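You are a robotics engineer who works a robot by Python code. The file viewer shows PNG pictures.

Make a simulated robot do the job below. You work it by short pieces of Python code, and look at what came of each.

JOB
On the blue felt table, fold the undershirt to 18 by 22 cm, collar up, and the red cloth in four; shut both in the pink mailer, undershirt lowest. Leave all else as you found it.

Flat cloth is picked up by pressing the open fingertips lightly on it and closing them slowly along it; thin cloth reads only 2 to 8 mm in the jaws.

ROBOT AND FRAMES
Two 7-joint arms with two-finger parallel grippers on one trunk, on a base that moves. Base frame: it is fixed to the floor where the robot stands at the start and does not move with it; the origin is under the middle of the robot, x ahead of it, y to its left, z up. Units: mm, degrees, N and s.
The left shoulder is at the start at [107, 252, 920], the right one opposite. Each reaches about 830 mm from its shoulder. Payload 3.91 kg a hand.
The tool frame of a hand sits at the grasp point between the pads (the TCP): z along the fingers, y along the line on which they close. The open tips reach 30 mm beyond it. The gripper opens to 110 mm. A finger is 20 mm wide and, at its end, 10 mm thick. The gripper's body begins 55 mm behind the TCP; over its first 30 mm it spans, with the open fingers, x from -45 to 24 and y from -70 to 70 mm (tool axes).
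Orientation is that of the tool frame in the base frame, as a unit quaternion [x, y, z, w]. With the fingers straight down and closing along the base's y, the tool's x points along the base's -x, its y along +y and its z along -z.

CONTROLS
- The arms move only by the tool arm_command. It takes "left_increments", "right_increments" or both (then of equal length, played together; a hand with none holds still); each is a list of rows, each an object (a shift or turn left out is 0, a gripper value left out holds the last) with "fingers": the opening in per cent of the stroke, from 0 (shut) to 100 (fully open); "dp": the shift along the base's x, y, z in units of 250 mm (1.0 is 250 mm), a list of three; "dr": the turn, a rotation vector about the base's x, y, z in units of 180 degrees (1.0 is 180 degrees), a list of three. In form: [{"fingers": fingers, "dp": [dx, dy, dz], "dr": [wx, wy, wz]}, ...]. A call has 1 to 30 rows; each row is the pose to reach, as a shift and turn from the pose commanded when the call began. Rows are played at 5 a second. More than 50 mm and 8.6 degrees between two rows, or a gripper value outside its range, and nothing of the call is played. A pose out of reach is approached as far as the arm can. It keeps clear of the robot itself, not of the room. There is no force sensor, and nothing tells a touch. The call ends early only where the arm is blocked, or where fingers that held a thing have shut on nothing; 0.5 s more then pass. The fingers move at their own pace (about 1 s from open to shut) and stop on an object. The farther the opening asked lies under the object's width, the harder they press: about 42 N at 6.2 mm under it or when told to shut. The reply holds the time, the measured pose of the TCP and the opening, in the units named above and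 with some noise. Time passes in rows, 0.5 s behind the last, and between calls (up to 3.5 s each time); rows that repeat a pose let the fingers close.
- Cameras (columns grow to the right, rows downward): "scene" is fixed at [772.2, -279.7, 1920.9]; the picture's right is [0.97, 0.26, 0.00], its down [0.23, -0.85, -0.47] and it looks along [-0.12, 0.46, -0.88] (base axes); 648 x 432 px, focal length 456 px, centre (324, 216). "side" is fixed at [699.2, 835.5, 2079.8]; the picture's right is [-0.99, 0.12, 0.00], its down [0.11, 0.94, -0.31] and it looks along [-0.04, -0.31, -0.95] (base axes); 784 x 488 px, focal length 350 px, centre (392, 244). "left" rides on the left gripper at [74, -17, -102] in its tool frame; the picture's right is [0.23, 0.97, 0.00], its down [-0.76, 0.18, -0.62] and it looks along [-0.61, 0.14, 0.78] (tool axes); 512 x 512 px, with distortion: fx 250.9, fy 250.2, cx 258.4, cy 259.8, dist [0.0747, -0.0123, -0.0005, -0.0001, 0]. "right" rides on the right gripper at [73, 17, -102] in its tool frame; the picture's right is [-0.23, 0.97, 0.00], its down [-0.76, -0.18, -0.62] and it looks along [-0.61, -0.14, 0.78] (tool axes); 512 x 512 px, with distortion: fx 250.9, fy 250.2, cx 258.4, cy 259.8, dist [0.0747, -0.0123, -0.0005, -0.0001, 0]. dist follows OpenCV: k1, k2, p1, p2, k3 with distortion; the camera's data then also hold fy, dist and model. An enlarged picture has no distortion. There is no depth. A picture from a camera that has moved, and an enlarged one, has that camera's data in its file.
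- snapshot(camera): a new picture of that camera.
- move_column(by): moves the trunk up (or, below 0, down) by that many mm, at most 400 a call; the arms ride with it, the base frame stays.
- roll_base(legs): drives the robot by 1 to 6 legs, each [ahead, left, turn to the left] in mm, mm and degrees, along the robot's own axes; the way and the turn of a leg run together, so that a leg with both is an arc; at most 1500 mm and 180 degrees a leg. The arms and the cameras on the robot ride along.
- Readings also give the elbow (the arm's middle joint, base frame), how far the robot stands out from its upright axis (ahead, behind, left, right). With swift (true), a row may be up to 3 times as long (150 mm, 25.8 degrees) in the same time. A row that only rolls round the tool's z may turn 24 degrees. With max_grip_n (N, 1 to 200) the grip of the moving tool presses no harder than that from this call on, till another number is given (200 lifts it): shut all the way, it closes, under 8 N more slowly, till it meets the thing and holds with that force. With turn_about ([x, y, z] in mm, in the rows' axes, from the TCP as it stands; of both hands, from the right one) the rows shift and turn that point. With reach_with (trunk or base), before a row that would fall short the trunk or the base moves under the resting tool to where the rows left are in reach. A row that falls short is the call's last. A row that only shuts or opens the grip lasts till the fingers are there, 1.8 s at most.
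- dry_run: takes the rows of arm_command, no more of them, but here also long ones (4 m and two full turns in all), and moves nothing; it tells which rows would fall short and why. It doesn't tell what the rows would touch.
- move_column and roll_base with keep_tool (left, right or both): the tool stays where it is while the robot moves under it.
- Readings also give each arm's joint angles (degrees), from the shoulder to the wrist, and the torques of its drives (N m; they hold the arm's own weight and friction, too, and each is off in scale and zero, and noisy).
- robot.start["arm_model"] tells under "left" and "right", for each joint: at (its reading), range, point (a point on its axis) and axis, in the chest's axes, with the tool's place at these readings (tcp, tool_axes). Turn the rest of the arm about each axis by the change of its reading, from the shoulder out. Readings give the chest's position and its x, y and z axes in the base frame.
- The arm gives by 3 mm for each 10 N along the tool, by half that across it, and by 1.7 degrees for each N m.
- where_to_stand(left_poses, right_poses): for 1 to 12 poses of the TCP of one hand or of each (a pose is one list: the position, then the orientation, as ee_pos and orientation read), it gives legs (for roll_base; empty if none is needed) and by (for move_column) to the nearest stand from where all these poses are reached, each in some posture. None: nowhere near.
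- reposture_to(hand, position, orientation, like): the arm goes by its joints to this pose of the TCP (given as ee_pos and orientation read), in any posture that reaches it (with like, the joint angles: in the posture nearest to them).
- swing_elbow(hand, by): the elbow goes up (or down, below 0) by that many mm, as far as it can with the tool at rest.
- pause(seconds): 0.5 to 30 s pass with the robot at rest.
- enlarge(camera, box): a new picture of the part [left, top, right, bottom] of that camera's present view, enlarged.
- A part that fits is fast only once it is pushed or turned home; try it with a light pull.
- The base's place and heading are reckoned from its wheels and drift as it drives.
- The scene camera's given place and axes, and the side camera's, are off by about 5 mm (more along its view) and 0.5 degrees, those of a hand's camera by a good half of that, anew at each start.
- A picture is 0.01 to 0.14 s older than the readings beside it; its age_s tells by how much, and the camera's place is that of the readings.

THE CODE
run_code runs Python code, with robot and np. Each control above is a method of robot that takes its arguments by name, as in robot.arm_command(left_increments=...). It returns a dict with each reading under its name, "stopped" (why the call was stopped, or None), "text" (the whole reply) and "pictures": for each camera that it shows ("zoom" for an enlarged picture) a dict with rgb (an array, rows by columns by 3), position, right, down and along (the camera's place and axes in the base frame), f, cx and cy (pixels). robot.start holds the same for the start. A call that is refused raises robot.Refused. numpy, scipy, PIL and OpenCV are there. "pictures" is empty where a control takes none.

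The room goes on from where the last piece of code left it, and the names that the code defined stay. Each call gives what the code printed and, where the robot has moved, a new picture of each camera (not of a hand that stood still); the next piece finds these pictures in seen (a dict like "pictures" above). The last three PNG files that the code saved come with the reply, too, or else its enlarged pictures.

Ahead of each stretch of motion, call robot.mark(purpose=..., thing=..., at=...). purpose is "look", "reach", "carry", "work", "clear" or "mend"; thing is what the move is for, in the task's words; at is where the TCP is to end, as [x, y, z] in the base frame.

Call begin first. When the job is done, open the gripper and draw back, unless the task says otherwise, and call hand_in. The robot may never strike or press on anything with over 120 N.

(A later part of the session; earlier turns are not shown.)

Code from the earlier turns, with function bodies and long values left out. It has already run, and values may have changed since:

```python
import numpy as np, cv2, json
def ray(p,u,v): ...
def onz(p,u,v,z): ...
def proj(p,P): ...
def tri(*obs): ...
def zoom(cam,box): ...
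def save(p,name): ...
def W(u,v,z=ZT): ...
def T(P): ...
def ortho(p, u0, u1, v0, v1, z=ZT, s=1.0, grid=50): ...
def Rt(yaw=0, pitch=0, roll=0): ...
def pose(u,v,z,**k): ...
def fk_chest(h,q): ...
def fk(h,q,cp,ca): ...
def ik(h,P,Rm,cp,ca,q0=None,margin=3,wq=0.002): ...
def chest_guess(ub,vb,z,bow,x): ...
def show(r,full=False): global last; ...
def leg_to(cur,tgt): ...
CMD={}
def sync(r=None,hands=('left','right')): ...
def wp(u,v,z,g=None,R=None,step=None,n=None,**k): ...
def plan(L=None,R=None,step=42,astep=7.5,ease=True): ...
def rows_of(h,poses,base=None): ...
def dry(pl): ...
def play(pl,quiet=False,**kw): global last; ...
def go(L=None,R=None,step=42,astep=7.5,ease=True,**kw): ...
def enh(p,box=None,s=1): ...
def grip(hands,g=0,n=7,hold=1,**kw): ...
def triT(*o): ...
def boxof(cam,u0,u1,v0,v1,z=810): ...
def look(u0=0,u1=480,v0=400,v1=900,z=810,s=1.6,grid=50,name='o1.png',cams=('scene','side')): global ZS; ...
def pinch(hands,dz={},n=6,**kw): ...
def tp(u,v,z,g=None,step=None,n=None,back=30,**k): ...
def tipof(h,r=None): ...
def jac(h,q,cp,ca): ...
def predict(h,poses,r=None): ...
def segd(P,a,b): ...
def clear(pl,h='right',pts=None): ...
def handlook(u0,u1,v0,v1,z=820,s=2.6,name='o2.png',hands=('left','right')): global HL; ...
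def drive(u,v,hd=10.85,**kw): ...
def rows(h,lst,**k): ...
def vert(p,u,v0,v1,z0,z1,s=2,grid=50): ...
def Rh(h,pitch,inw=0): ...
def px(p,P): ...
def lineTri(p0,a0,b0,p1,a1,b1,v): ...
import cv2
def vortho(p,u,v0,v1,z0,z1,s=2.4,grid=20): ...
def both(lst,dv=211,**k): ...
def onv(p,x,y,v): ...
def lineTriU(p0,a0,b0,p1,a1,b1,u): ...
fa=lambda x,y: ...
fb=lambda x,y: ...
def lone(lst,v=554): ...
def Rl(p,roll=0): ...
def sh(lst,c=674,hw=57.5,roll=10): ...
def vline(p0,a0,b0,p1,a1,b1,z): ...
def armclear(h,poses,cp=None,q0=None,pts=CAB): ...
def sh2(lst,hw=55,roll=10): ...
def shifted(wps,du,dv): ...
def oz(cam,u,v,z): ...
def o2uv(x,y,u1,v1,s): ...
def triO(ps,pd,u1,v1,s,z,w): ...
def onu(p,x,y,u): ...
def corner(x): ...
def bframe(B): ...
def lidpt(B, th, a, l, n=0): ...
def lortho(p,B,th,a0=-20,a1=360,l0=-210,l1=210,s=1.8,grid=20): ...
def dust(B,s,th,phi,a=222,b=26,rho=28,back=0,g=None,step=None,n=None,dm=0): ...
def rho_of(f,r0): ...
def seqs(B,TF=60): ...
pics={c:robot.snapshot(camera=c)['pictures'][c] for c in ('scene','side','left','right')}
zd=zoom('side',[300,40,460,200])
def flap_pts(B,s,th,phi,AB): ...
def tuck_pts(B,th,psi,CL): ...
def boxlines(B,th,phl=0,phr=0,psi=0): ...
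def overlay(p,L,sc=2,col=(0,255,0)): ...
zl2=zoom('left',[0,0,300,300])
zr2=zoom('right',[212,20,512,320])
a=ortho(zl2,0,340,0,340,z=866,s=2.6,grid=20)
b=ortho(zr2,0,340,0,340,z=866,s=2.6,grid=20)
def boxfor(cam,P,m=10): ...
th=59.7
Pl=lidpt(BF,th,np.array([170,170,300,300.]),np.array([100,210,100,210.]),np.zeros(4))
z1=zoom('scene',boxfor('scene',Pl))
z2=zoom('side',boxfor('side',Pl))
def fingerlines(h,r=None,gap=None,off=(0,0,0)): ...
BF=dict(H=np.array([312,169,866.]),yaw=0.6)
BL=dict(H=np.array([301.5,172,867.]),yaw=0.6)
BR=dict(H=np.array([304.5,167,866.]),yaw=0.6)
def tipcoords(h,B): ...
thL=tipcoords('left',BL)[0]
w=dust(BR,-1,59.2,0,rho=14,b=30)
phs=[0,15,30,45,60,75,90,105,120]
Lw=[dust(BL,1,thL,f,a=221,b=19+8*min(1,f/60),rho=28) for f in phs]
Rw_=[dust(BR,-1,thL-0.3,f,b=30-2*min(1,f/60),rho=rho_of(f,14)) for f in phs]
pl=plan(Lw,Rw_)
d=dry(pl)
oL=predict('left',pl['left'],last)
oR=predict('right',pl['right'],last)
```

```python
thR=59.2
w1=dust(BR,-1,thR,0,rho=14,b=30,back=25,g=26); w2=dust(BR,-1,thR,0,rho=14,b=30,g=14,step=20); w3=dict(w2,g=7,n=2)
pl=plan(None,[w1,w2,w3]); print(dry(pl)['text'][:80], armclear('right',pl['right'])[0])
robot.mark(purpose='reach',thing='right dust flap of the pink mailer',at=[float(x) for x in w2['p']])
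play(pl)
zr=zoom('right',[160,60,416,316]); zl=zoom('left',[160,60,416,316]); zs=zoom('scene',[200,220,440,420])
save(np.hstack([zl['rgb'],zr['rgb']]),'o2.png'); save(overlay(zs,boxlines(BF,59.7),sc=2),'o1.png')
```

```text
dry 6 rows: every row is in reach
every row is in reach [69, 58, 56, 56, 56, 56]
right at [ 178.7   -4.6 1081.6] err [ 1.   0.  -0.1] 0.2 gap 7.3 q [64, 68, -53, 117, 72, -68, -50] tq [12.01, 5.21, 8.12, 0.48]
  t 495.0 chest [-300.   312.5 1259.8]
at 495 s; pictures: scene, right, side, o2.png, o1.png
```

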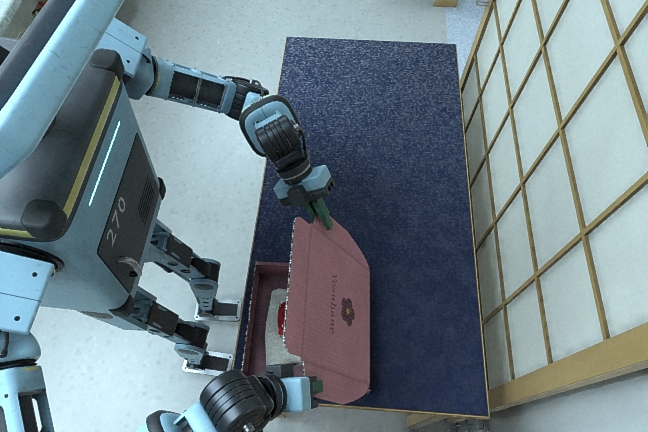

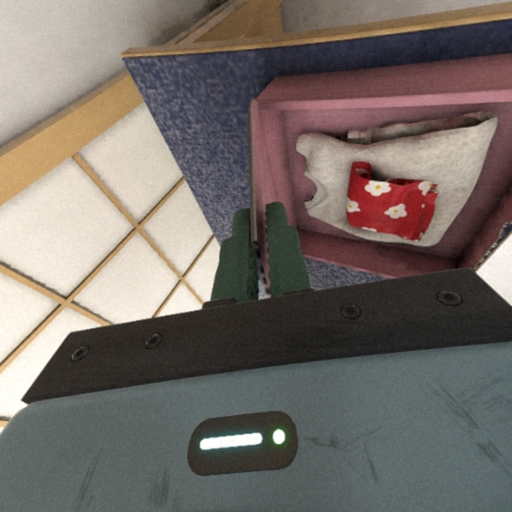

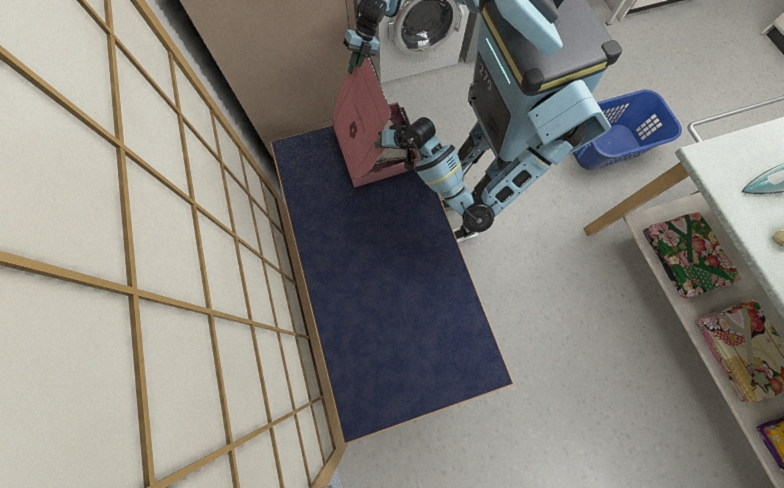

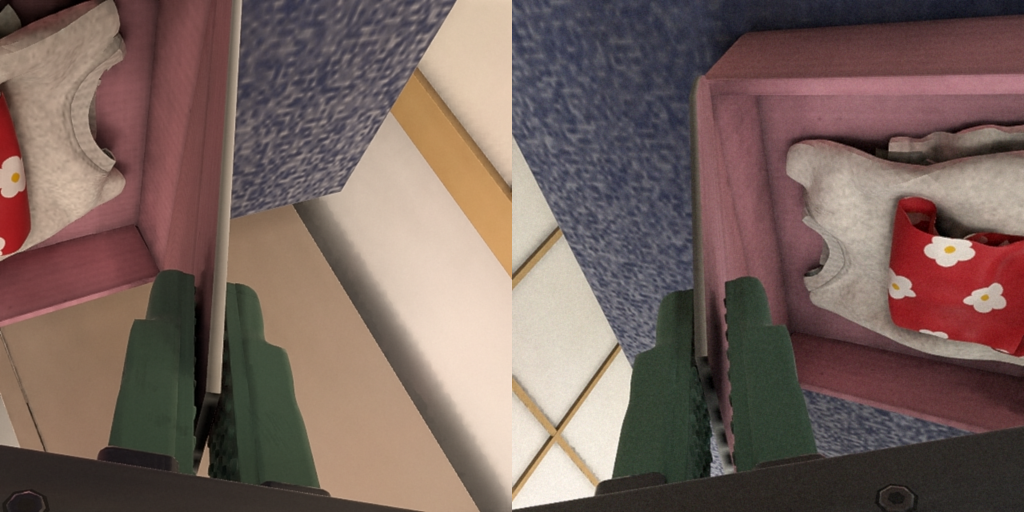

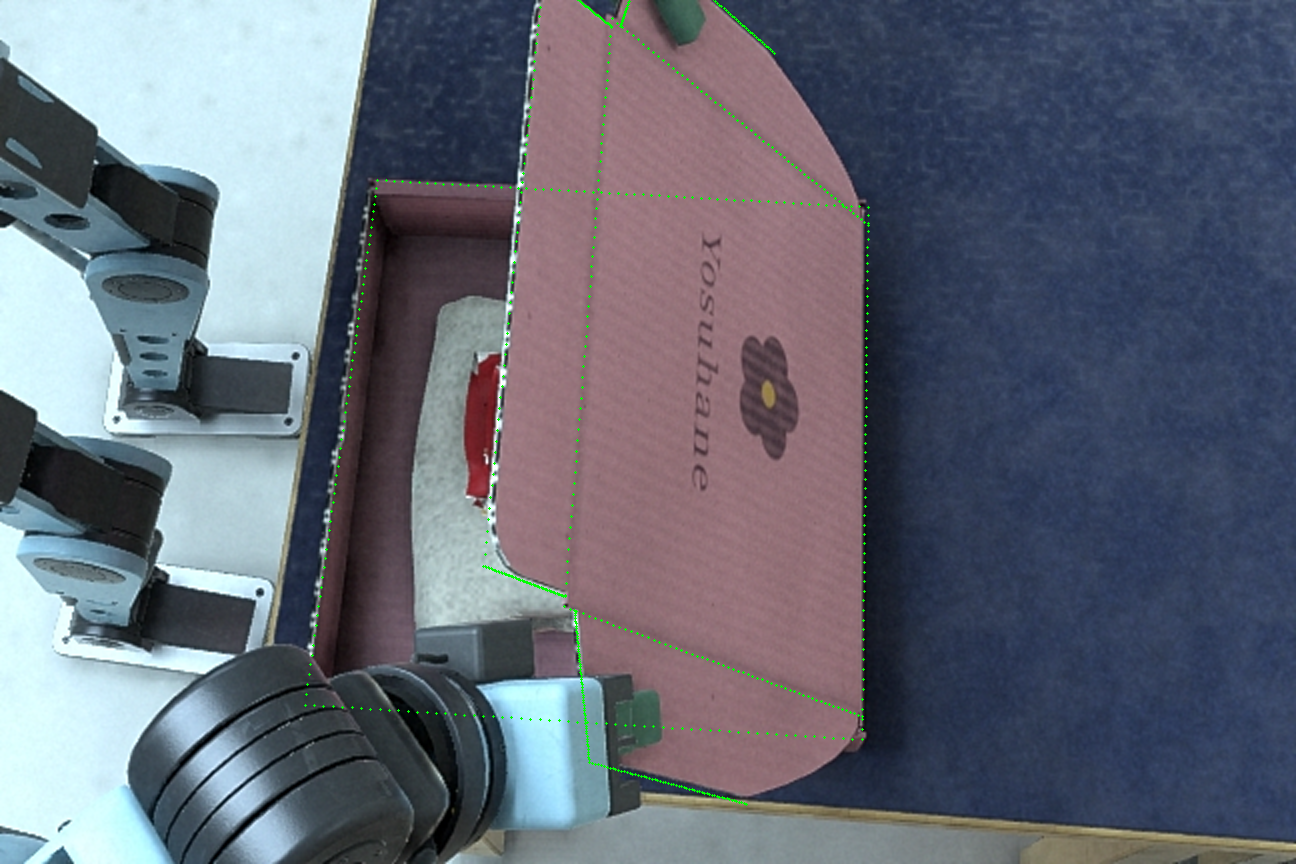

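```python
def LW(f,th=None,**k): return dust(BL,1,thL if th is None else th,f,a=216.5+4*min(1,f/60),b=19+8*min(1,f/60),rho=28,**k)
def RW(f,th=None,**k): return dust(BR,-1,thR if th is None else th-0.6,f,b=30-2*min(1,f/60),rho=rho_of(f,14),**k)
phs=[15,30,45,60]
pl=plan([LW(f) for f in phs],[RW(f) for f in phs],astep=6.5); print(dry(pl)['text'][:80], armclear('right',pl['right'])[0])
robot.mark(purpose='work',thing='fold the dust flaps of the pink mailer',at=[float(x) for x in RW(120)['p']])
play(pl)
def check(th,phl,phr,psi=0,hb=(130,60,386,316)):
    global zr,zl,zs,zd
    zr=zoom('right',hb); zl=zoom('left',hb); zs=zoom('scene',[190,215,440,425]); zd=zoom('side',[290,40,470,205])
    save(np.hstack([zl['rgb'],zr['rgb']]),'o2.png'); save(overlay(zs,boxlines(BF,th,phl,phr,psi),sc=2),'o1.png'); save(overlay(zd,boxlines(BF,th,phl,phr,psi),sc=2)[:,300:1300],'o3.png')
check(59.7,60,60)
```

```text
dry 11 rows: every row is in reach
every row is in reach [57, 60, 63, 68, 74, 81, 90, 99, 109, 119, 124]
left at [ 146.2  326.1 1062.7] err [1.1 2.2 0. ] 0.4 gap 7.8 q [35, 7, -46, 126, -6, -92, 17] tq [12.17, -2.63, -0.4, 4.74]
right at [ 149.4   11.8 1062.8] err [ 0.7 -0.6  0.1] 0.5 gap 8.2 q [43, 74, -45, 133, 38, -53, 30] tq [9.26, 6.77, 7.02, 1.61]
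  t 497.6 chest [-300.   312.7 1259.8]
at 498 s; pictures: scene, right, left, side, o2.png, o1.png, o3.png
```

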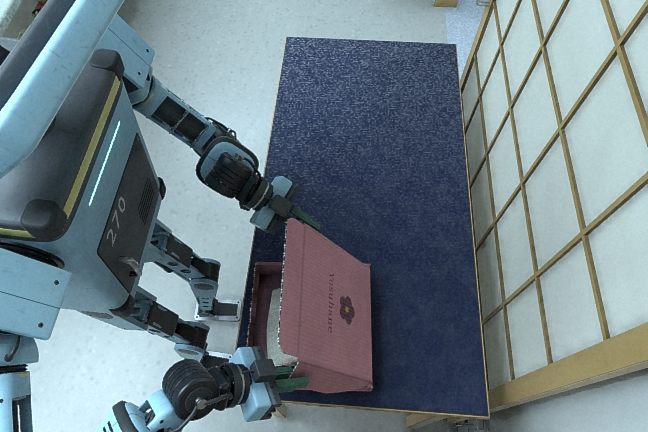

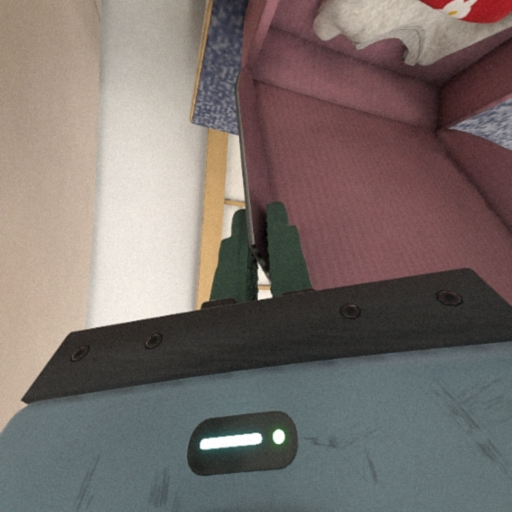

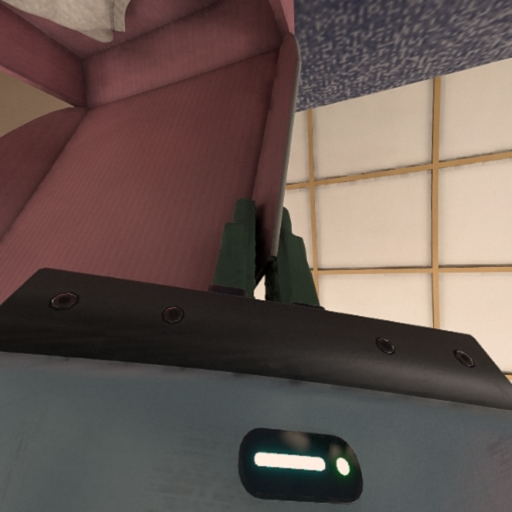

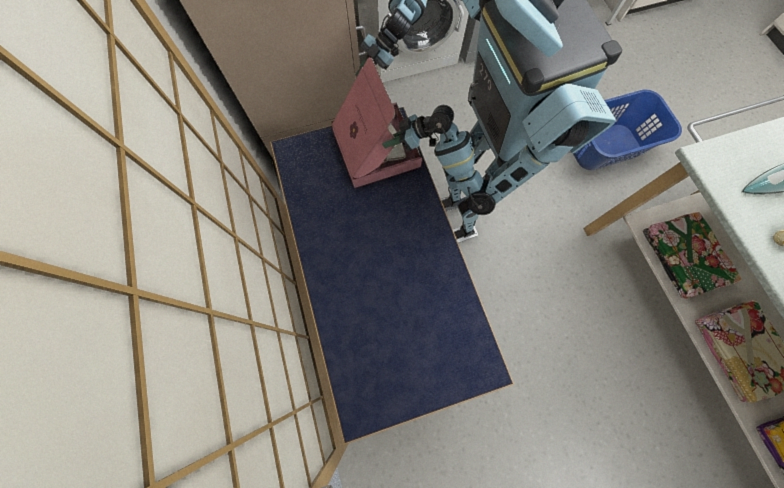

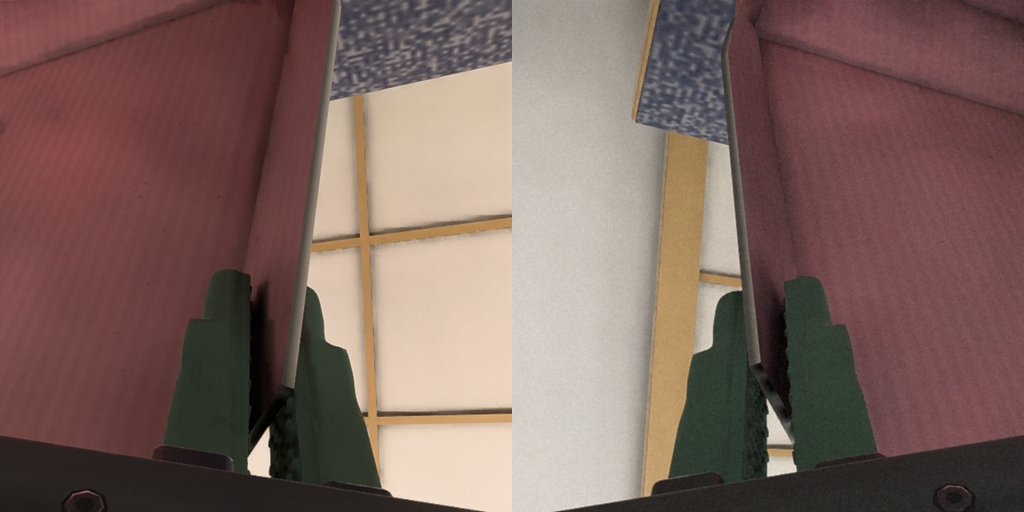

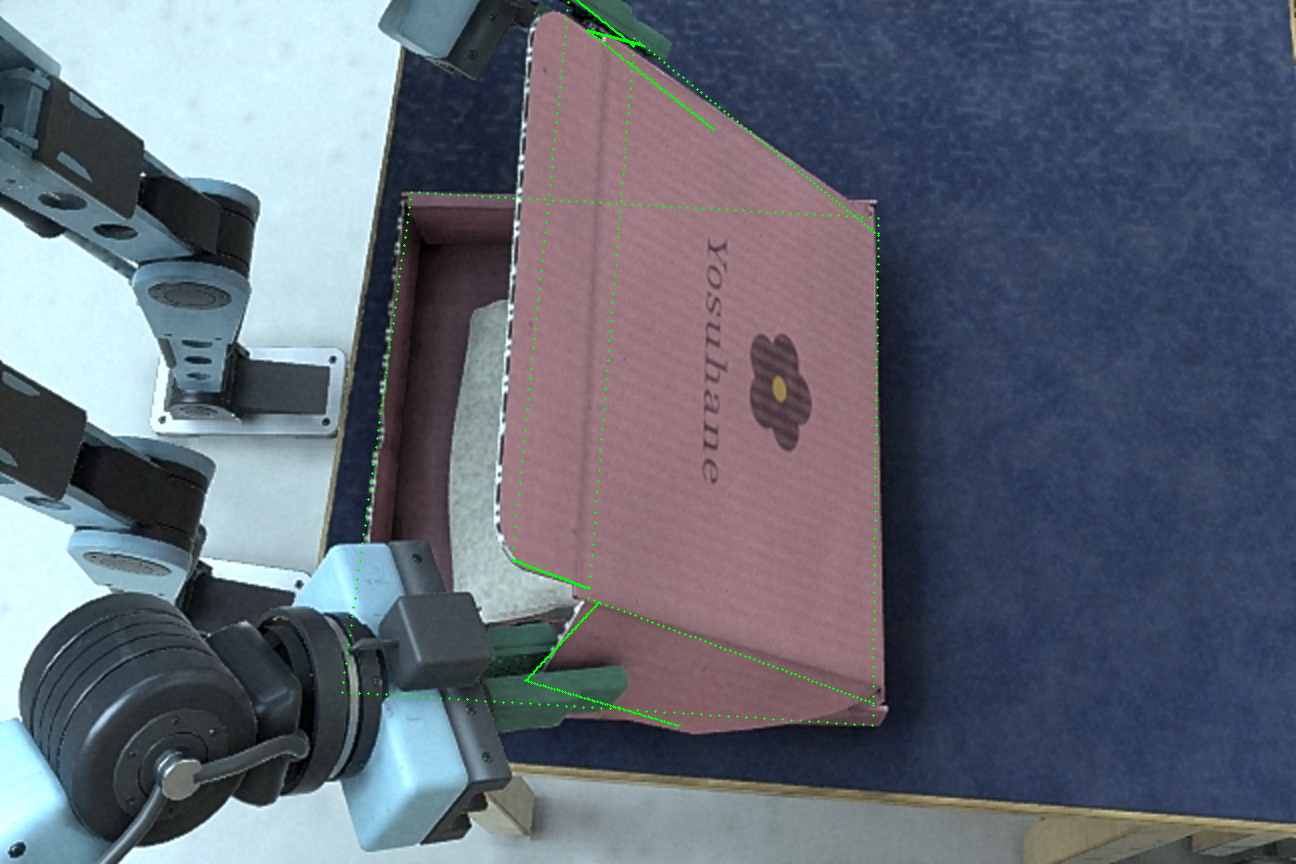

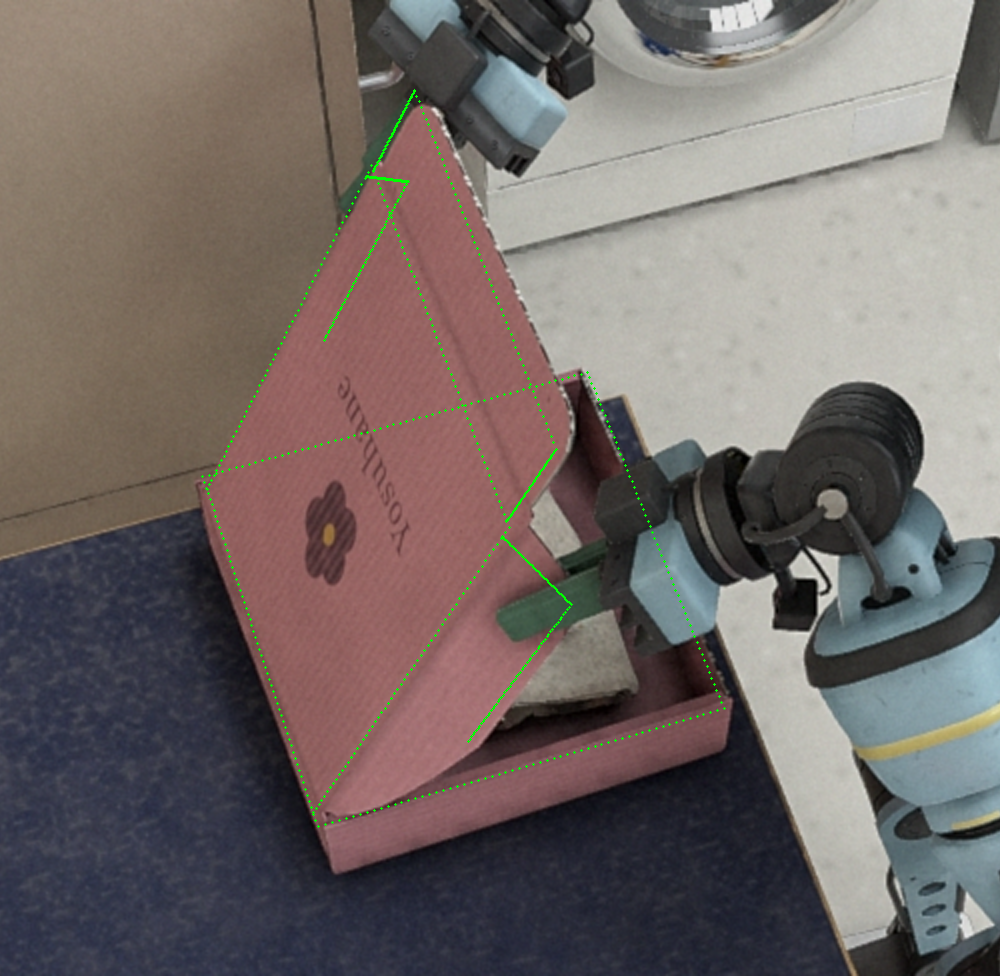

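```python
phs=[75,90,105,120]; dms=[0,1,3,5]
pl=plan([LW(f,dm=d) for f,d in zip(phs,dms)],[RW(f,dm=d) for f,d in zip(phs,dms)],astep=6.5); d=dry(pl); print(d['text'][:200], armclear('right',pl['right'])[0])
if 'every row' in d['text']:
    play(pl); check(57.5,120,120)
```

```text
dry 11 rows: every row is in reach
every row is in reach [130, 140, 146, 150, 153, 154, 154, 153, 152, 150, 150]
STOPPED stopped in row 11 (left hand): the held thing left the tool; the commanded pose is now the measured one
clock: 501.2
left_ee_pos: [622.7, 97.8, 1063.5]
left_orientation: [-0.347, 0.812, 0.041, 0.468]
left_finger_gap: 6.7
left_joint angles: [41.2, -10.8, -56.2, 104.9, -34.5, -111.2, 74.5]
left_joint torques: [12.6, -6.86, -0.89, 5.15, -0.34, 0.62, 0.18]
left_elbow: [353.9, 243.0, 996.1]
right_ee_pos: [666.3, -122.9, 1062.2]
right_orientation: [0.173, 0.863, 0.053, 0.472]
right_finger_gap: 6.9
right_joint angles: [38.6, 42.4, -42.7, 135.9, 2.2, -99.1, 82.3]
right_joint torques: [10.6, 2.89, 5.22, 3.75, -0.29, 0.88, 0.03]
right_elbow: [427.0, -380.1, 1043.9]
left joints allow a turn about the tool's z of: [250.0, 0.0]
right joints allow a turn about the tool's z of: [140.0, -320.0]
trunk travel left (down, up): [-510.0, 4.0]
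robot x, y, heading: [187.8, 47.0, 10.3]
stands out: [470.0, 280.0, 320.0, 540.0]
chest position: [176.6, 43.4, 1259.6]
chest axes: [[0.9744, 0.176, -0.1396], [-0.1777, 0.9841, 0.0], [0.1374, 0.0248, 0.9902]]
stopped in row 11 (left hand): the held thing left the tool; the commanded pose is now the measured one
left at [ 148.4  281.9 1063.5] err [ 0.6  3.4 -0.5] 0.7 gap 6.7 q [41, -11, -56, 105, -34, -111, 74] tq [12.6, -6.86, -0.89, 5.15]
right at [ 149.7   56.9 1062.2] err [ 0.5 -0.8  0.1] 0.1 gap 6.9 q [39, 42, -43, 136, 2, -99, 82] tq [10.6, 2.89, 5.22, 3.75]
  t 501.2 chest [-299.9  312.4 1259.6]
at 501 s; pictures: scene, right, left, side, o2.png, o1.png, o3.png
```

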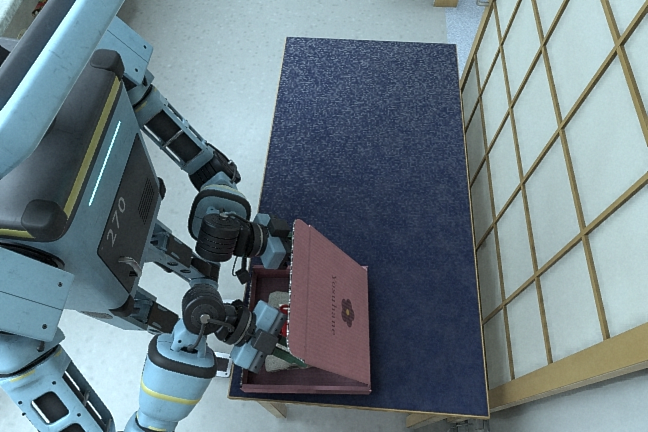

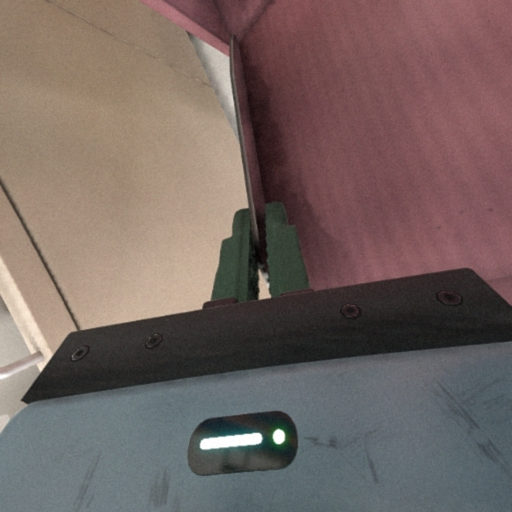

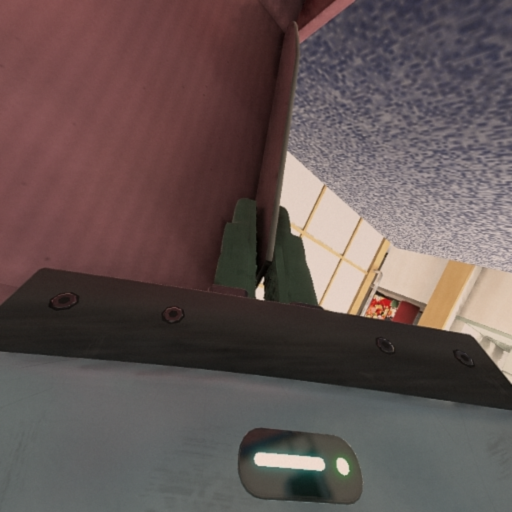

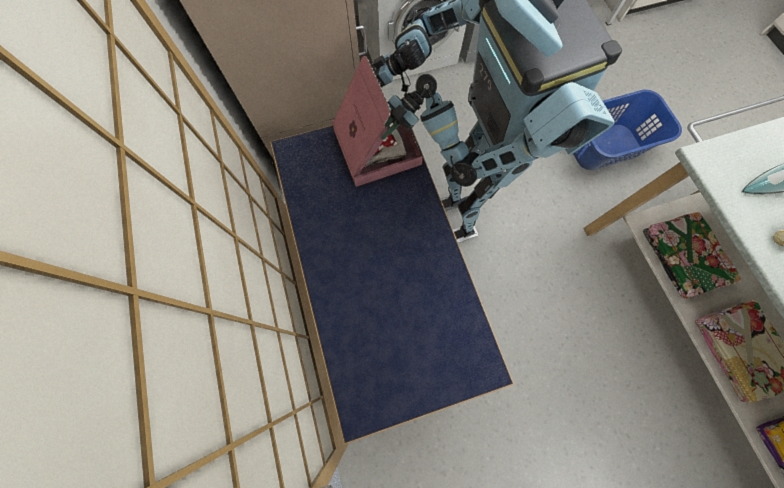

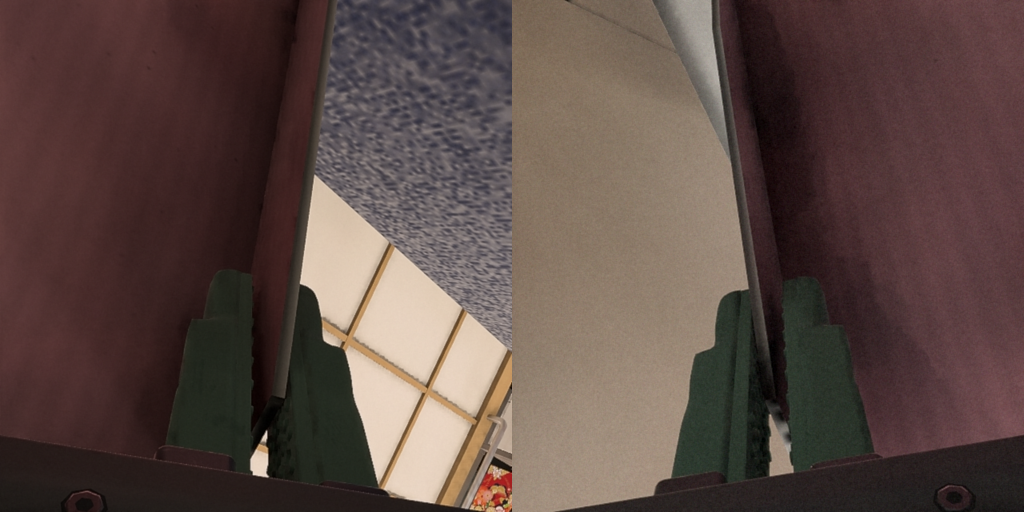

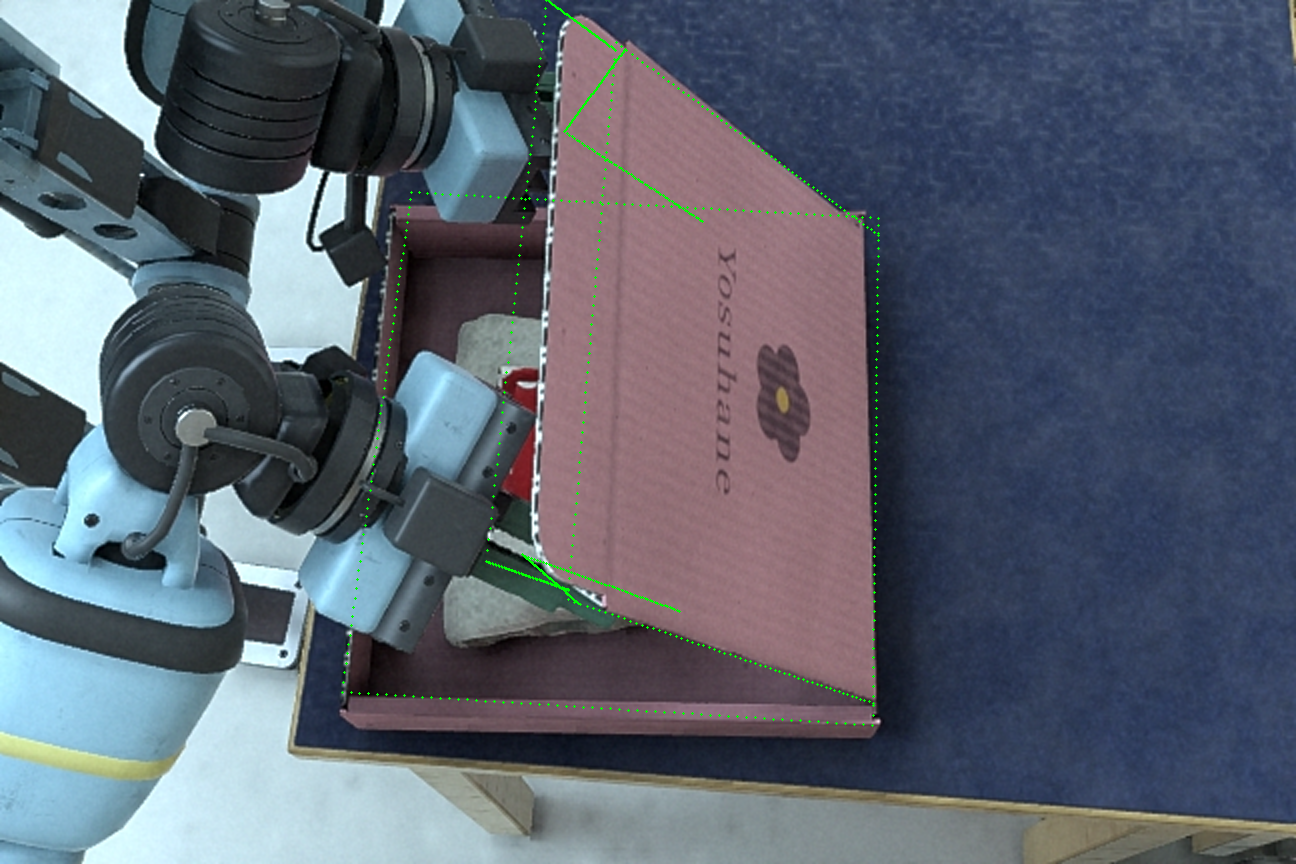

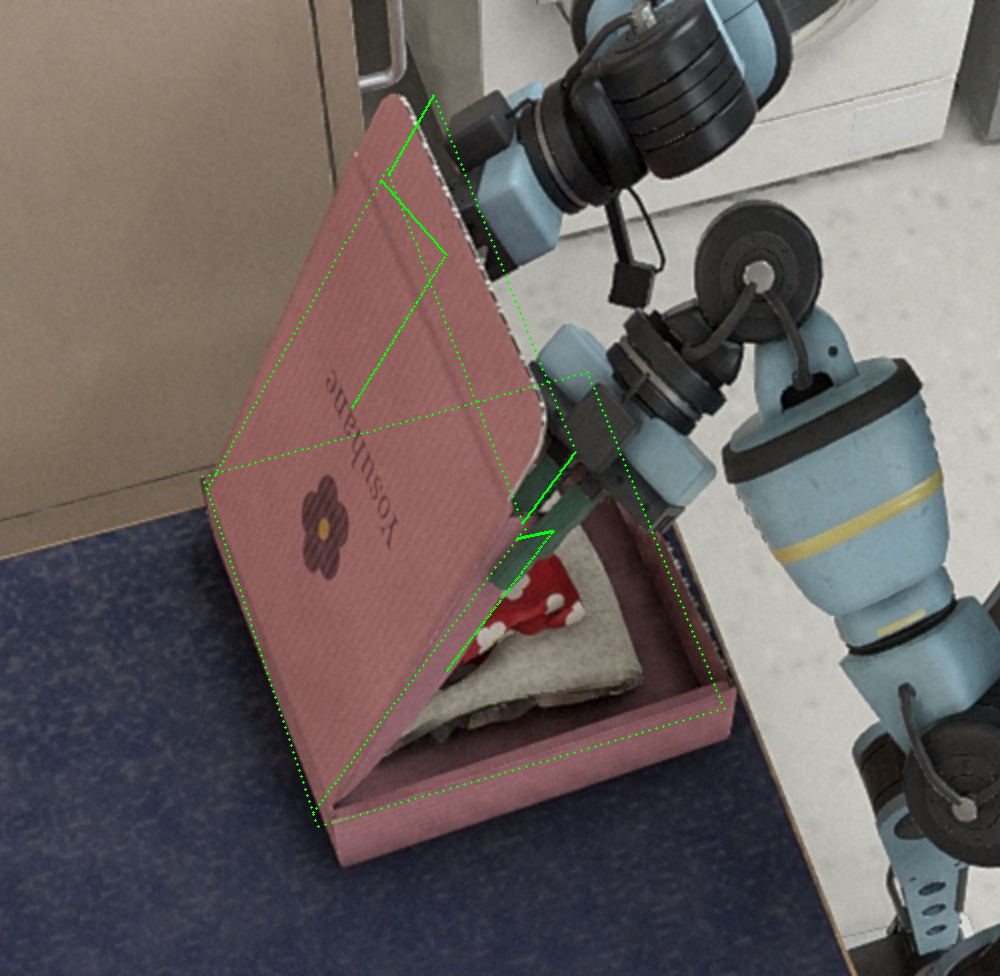

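```python
f=lambda x,y,ox=0:((x+ox+.5)/2-.5,(y+.5)/2-.5)
for n,(x,y) in dict(FL=(393,207),RL=(864,212),RR=(880,720),FR=(341,711)).items(): print(n,onz(zs,*f(x,y),866))
for n,(x,y) in dict(FL=(736,686),RL=(330,812),RR=(200,476)).items(): print(n,onz(zd,*f(x,y,300),866))
print(triT((zs,*f(393,207)),(zd,*f(736,686,300))),triT((zs,*f(864,212)),(zd,*f(330,812,300))),triT((zs,*f(880,720)),(zd,*f(200,476,300))))
print('tuck crease L',triT((zs,*f(627,42)),(zd,*f(511,502,300))),'R',triT((zs,*f(605,605)),(zd,*f(355,153,300))))
```

```text
FL [491.3047293   90.59460299 866.        ]
RL [767.05536179 160.26840922 866.        ]
RR [ 836.56263368 -120.04793852  866.        ]
FR [ 558.76555814 -188.95256656  866.        ]
FL [487.98371145  86.82118203 866.        ]
RL [767.05196145 149.45548809 866.        ]
RR [ 834.91111367 -123.79242141  866.        ]
(array([ 16.9, 298.6, 869.4]), [1.8, 1.8]) (array([300.8, 311.6, 877. ]), [0.3, 0.3]) (array([316.2,  27.3, 869.9]), [0.9, 0.9])
tuck crease L (array([ 166.6,  293.1, 1117.2]), [0.7, 0.7]) R (array([ 180.5,   30.8, 1114.8]), [0.3, 0.3])
at 501 s; pictures: none, as the robot has not moved
```

```python
sync(last)
phs=[105,92]; dms=[2,0]
pl=plan([LW(f,dm=d) for f,d in zip(phs,dms)],[RW(f,dm=d) for f,d in zip(phs,dms)],astep=6.5); d=dry(pl); print(d['text'][:200], armclear('right',pl['right'])[0])
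if 'every row' in d['text']:
    play(pl); check(60,92,92)
```

```text
dry 6 rows: every row is in reach
every row is in reach [149, 150, 152, 153, 154, 154]
left at [ 140.8  301.  1060.1] err [ 0.2 -0.9  0.1] 0.3 gap 6.5 q [42, 2, -60, 118, -21, -104, 55] tq [12.84, -4.09, 0.47, 4.8]
right at [ 142.8   33.7 1057.9] err [ 0.3 -0.1  0. ] 0.2 gap 6.9 q [35, 61, -42, 139, 12, -74, 66] tq [8.5, 6.16, 6.4, 3.14]
  t 503.0 chest [-299.9  312.5 1259.7]
at 503 s; pictures: scene, right, left, side, o2.png, o1.png, o3.png
```

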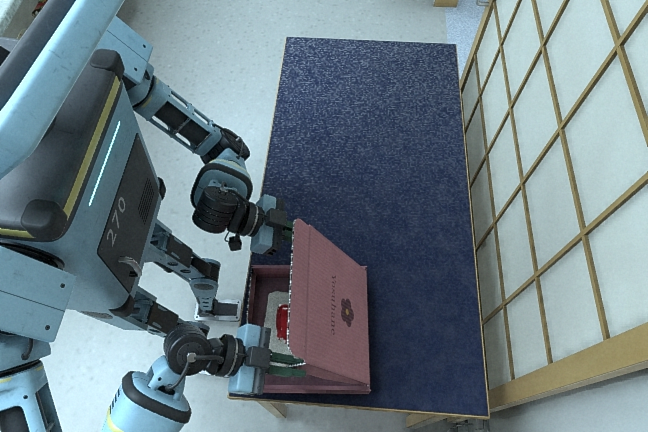

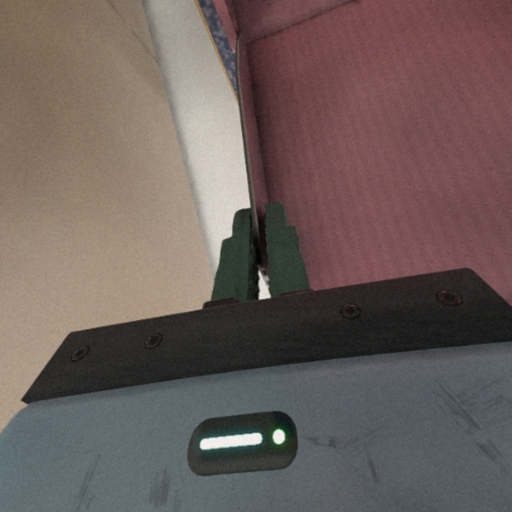

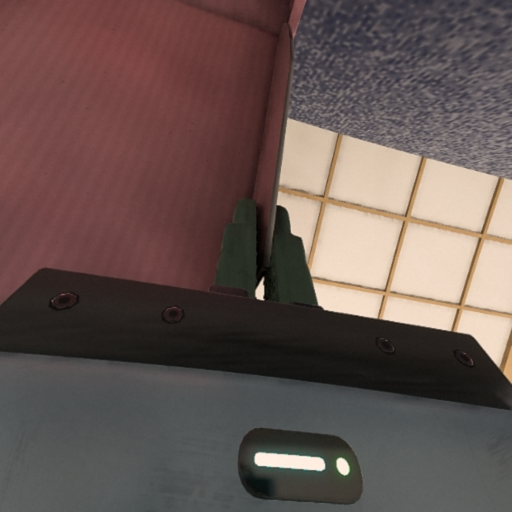

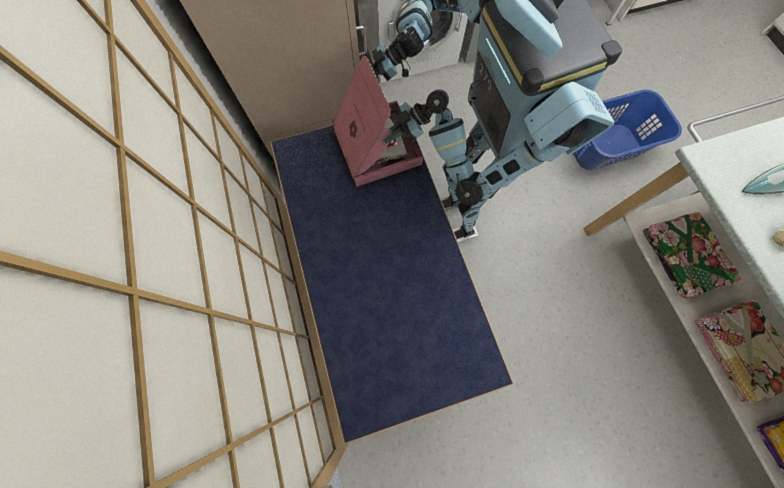

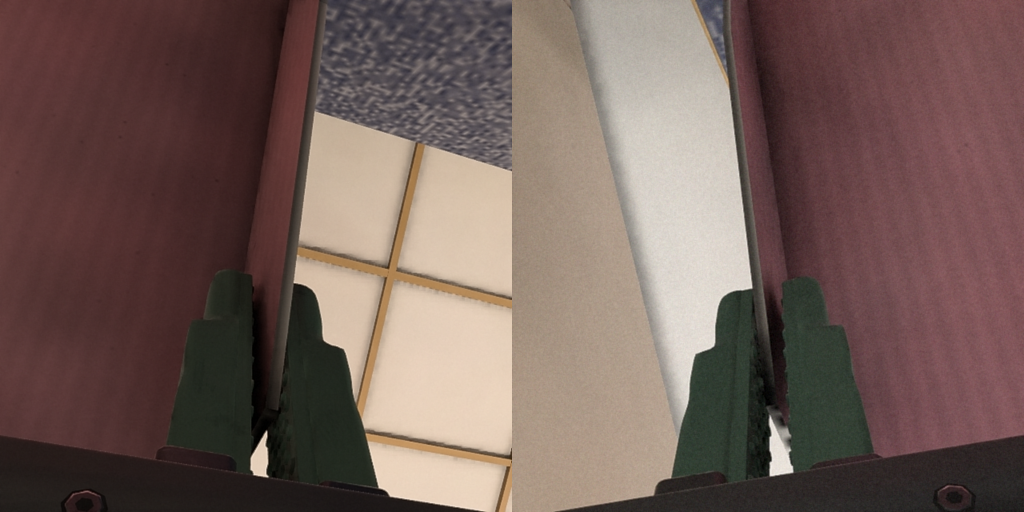

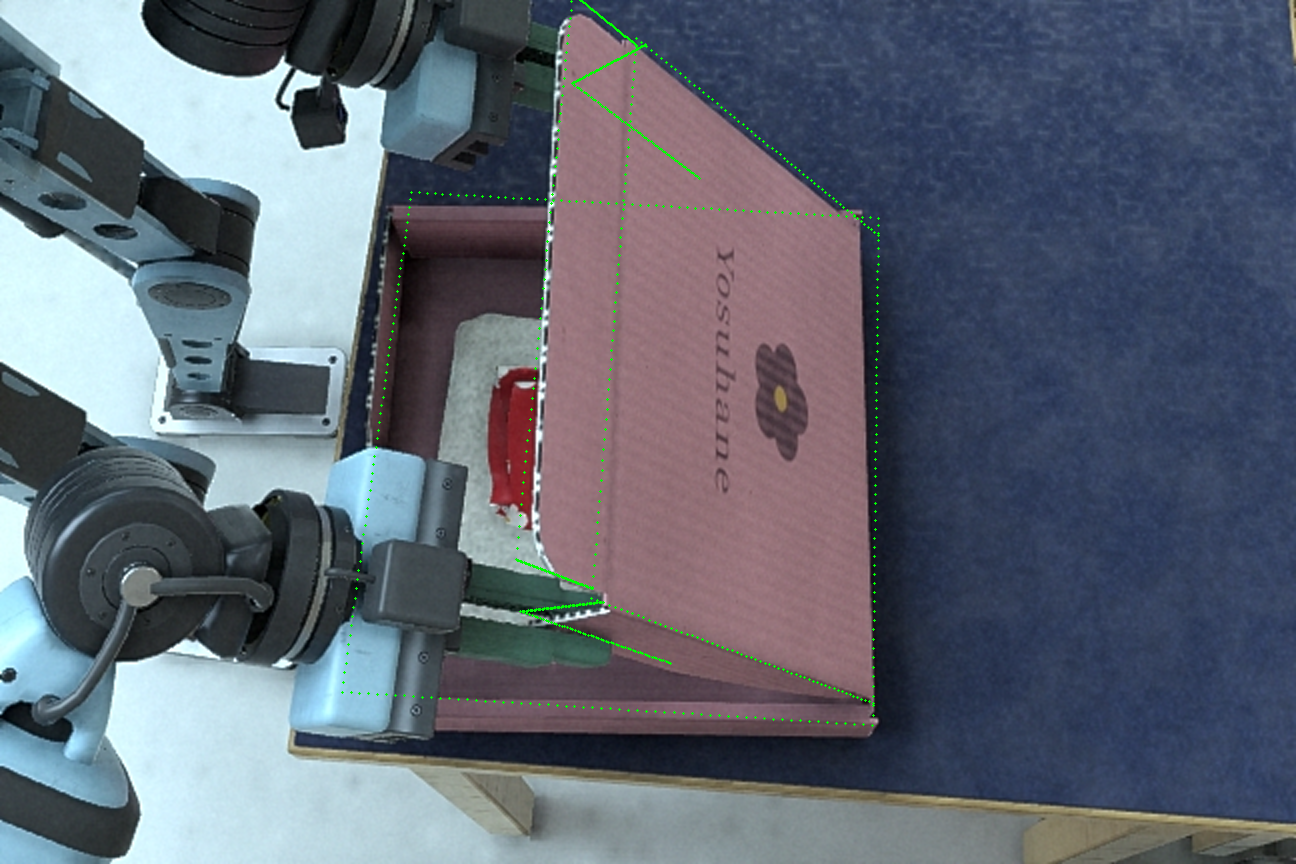

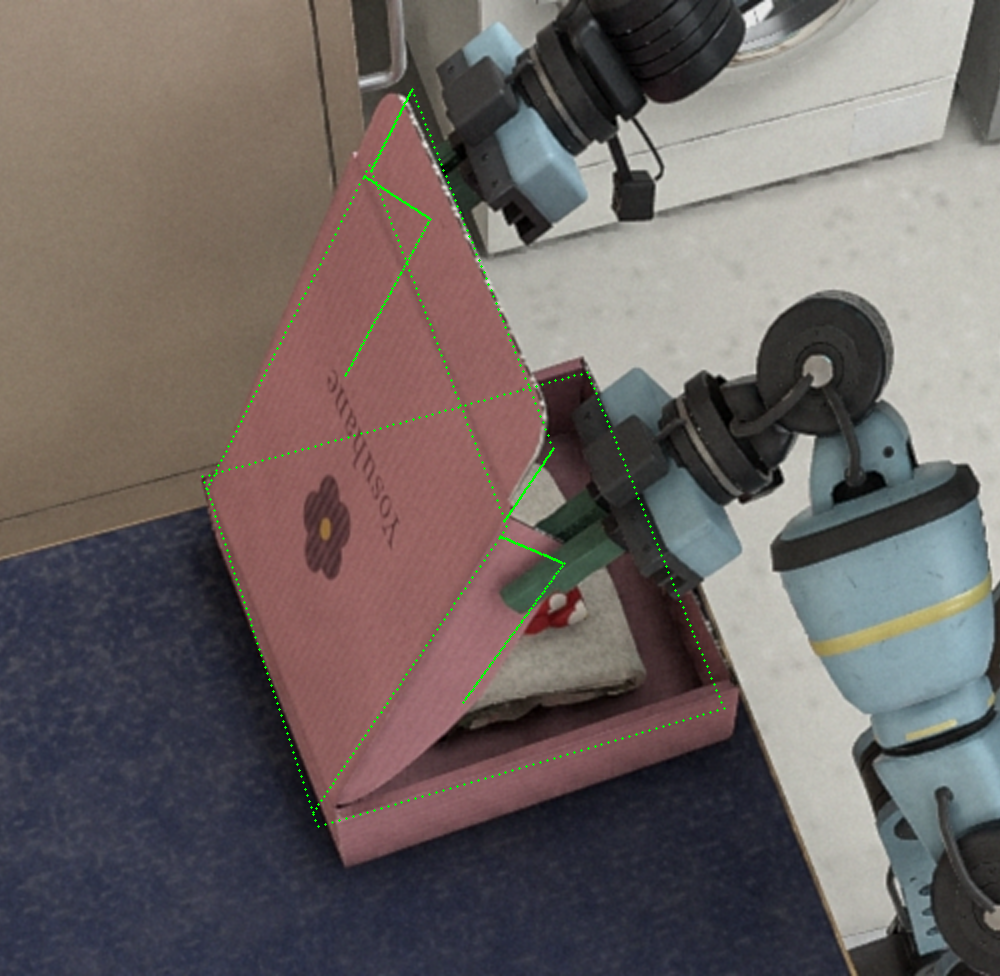

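```python
cs={'FL':(15,299,866),'RL':(300,312,866),'RR':(315,25,866),'FR':(30,10,866)}
Z={}; rowsim=[]
for cam in('scene','side'):
    ims=[]
    for n,c in cs.items():
        q=proj(pics[cam],W(*c)[None])[0]; hw=36 if cam=='scene' else 33
        z=zoom(cam,[q[0]-hw*1.5,q[1]-hw,q[0]+hw*1.5,q[1]+hw]); Z[cam,n]=z
        q=proj(z,W(*c)[None])[0]; x0=int(q[0])-110; y0=int(q[1])-110; x0=max(0,x0); y0=max(0,min(y0,z['rgb'].shape[0]-220)); Z[cam,n,'o']=(x0,y0)
        im=cv2.resize(z['rgb'][y0:y0+220,x0:x0+220],(440,440),interpolation=cv2.INTER_CUBIC); cv2.putText(im,n,(5,20),0,.6,(0,255,0),1); ims.append(im)
    rowsim.append(np.hstack(ims))
save(np.vstack(rowsim),'o1.png')
```

```text
at 503 s; pictures: o1.png
```

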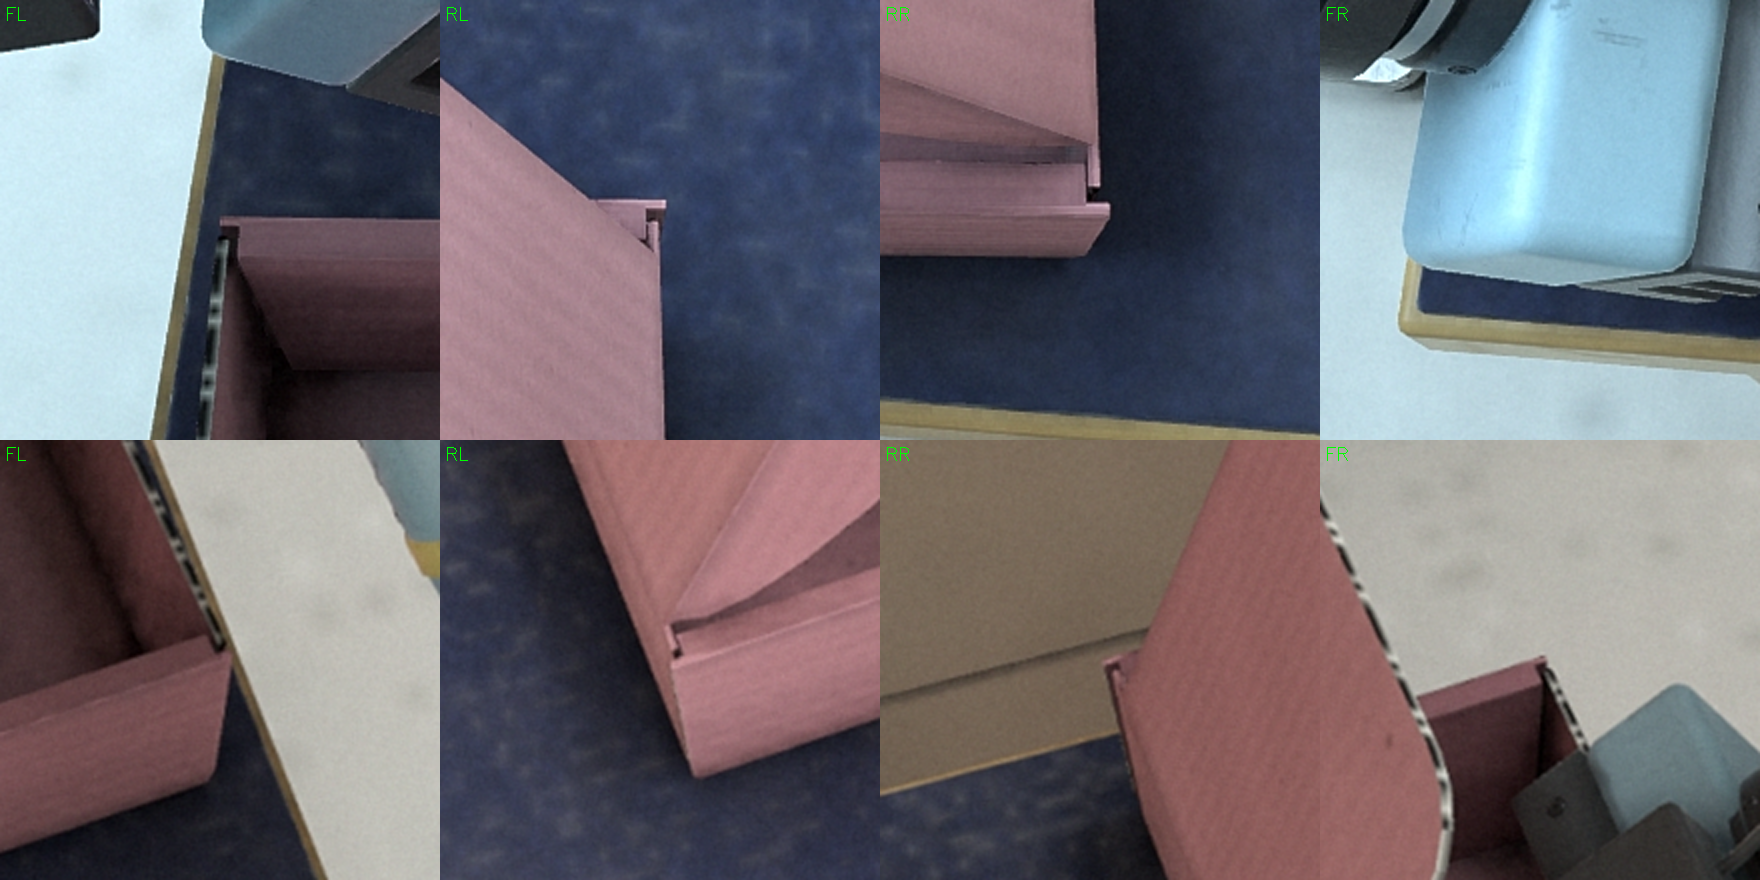

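```python
names=['FL','RL','RR','FR']
def px(cam,n,x,y):
    x0,y0=Z[cam,n,'o']; i=names.index(n); j=0 if cam=='scene' else 1
    return (Z[cam,n],x0+(x-440*i)/2,y0+(y-440*j)/2)
print('FL',triT(px('scene','FL',220,216),px('side','FL',233,653)))
print('RL',triT(px('scene','RL',666,201),px('side','RL',673,664)))
print('RR',triT(px('scene','RR',1110,210),px('side','RR',1103,662)))
print('FR',T(onz(*px('side','FR',1545,656),866)))
print('RL bottom',T(onz(*px('side','RL',695,777),805)),'FL bottom',T(onz(*px('side','FL',213,779),805)),'RR bottom',T(onz(*px('scene','RR',1086,256),805)))
```

```text
FL (array([ 13.6, 299.4, 868.8]), [1.3, 1.3])
RL (array([299.1, 315.3, 869. ]), [1.6, 1.6])
RR (array([315.5,  26.8, 867.9]), [0.9, 0.9])
FR [ 28.5   8.9 866. ]
RL bottom [297.7 315.  805. ] FL bottom [ 12.4 299.3 805. ] RR bottom [317.4  26.7 805. ]
at 503 s; pictures: none, as the robot has not moved
```

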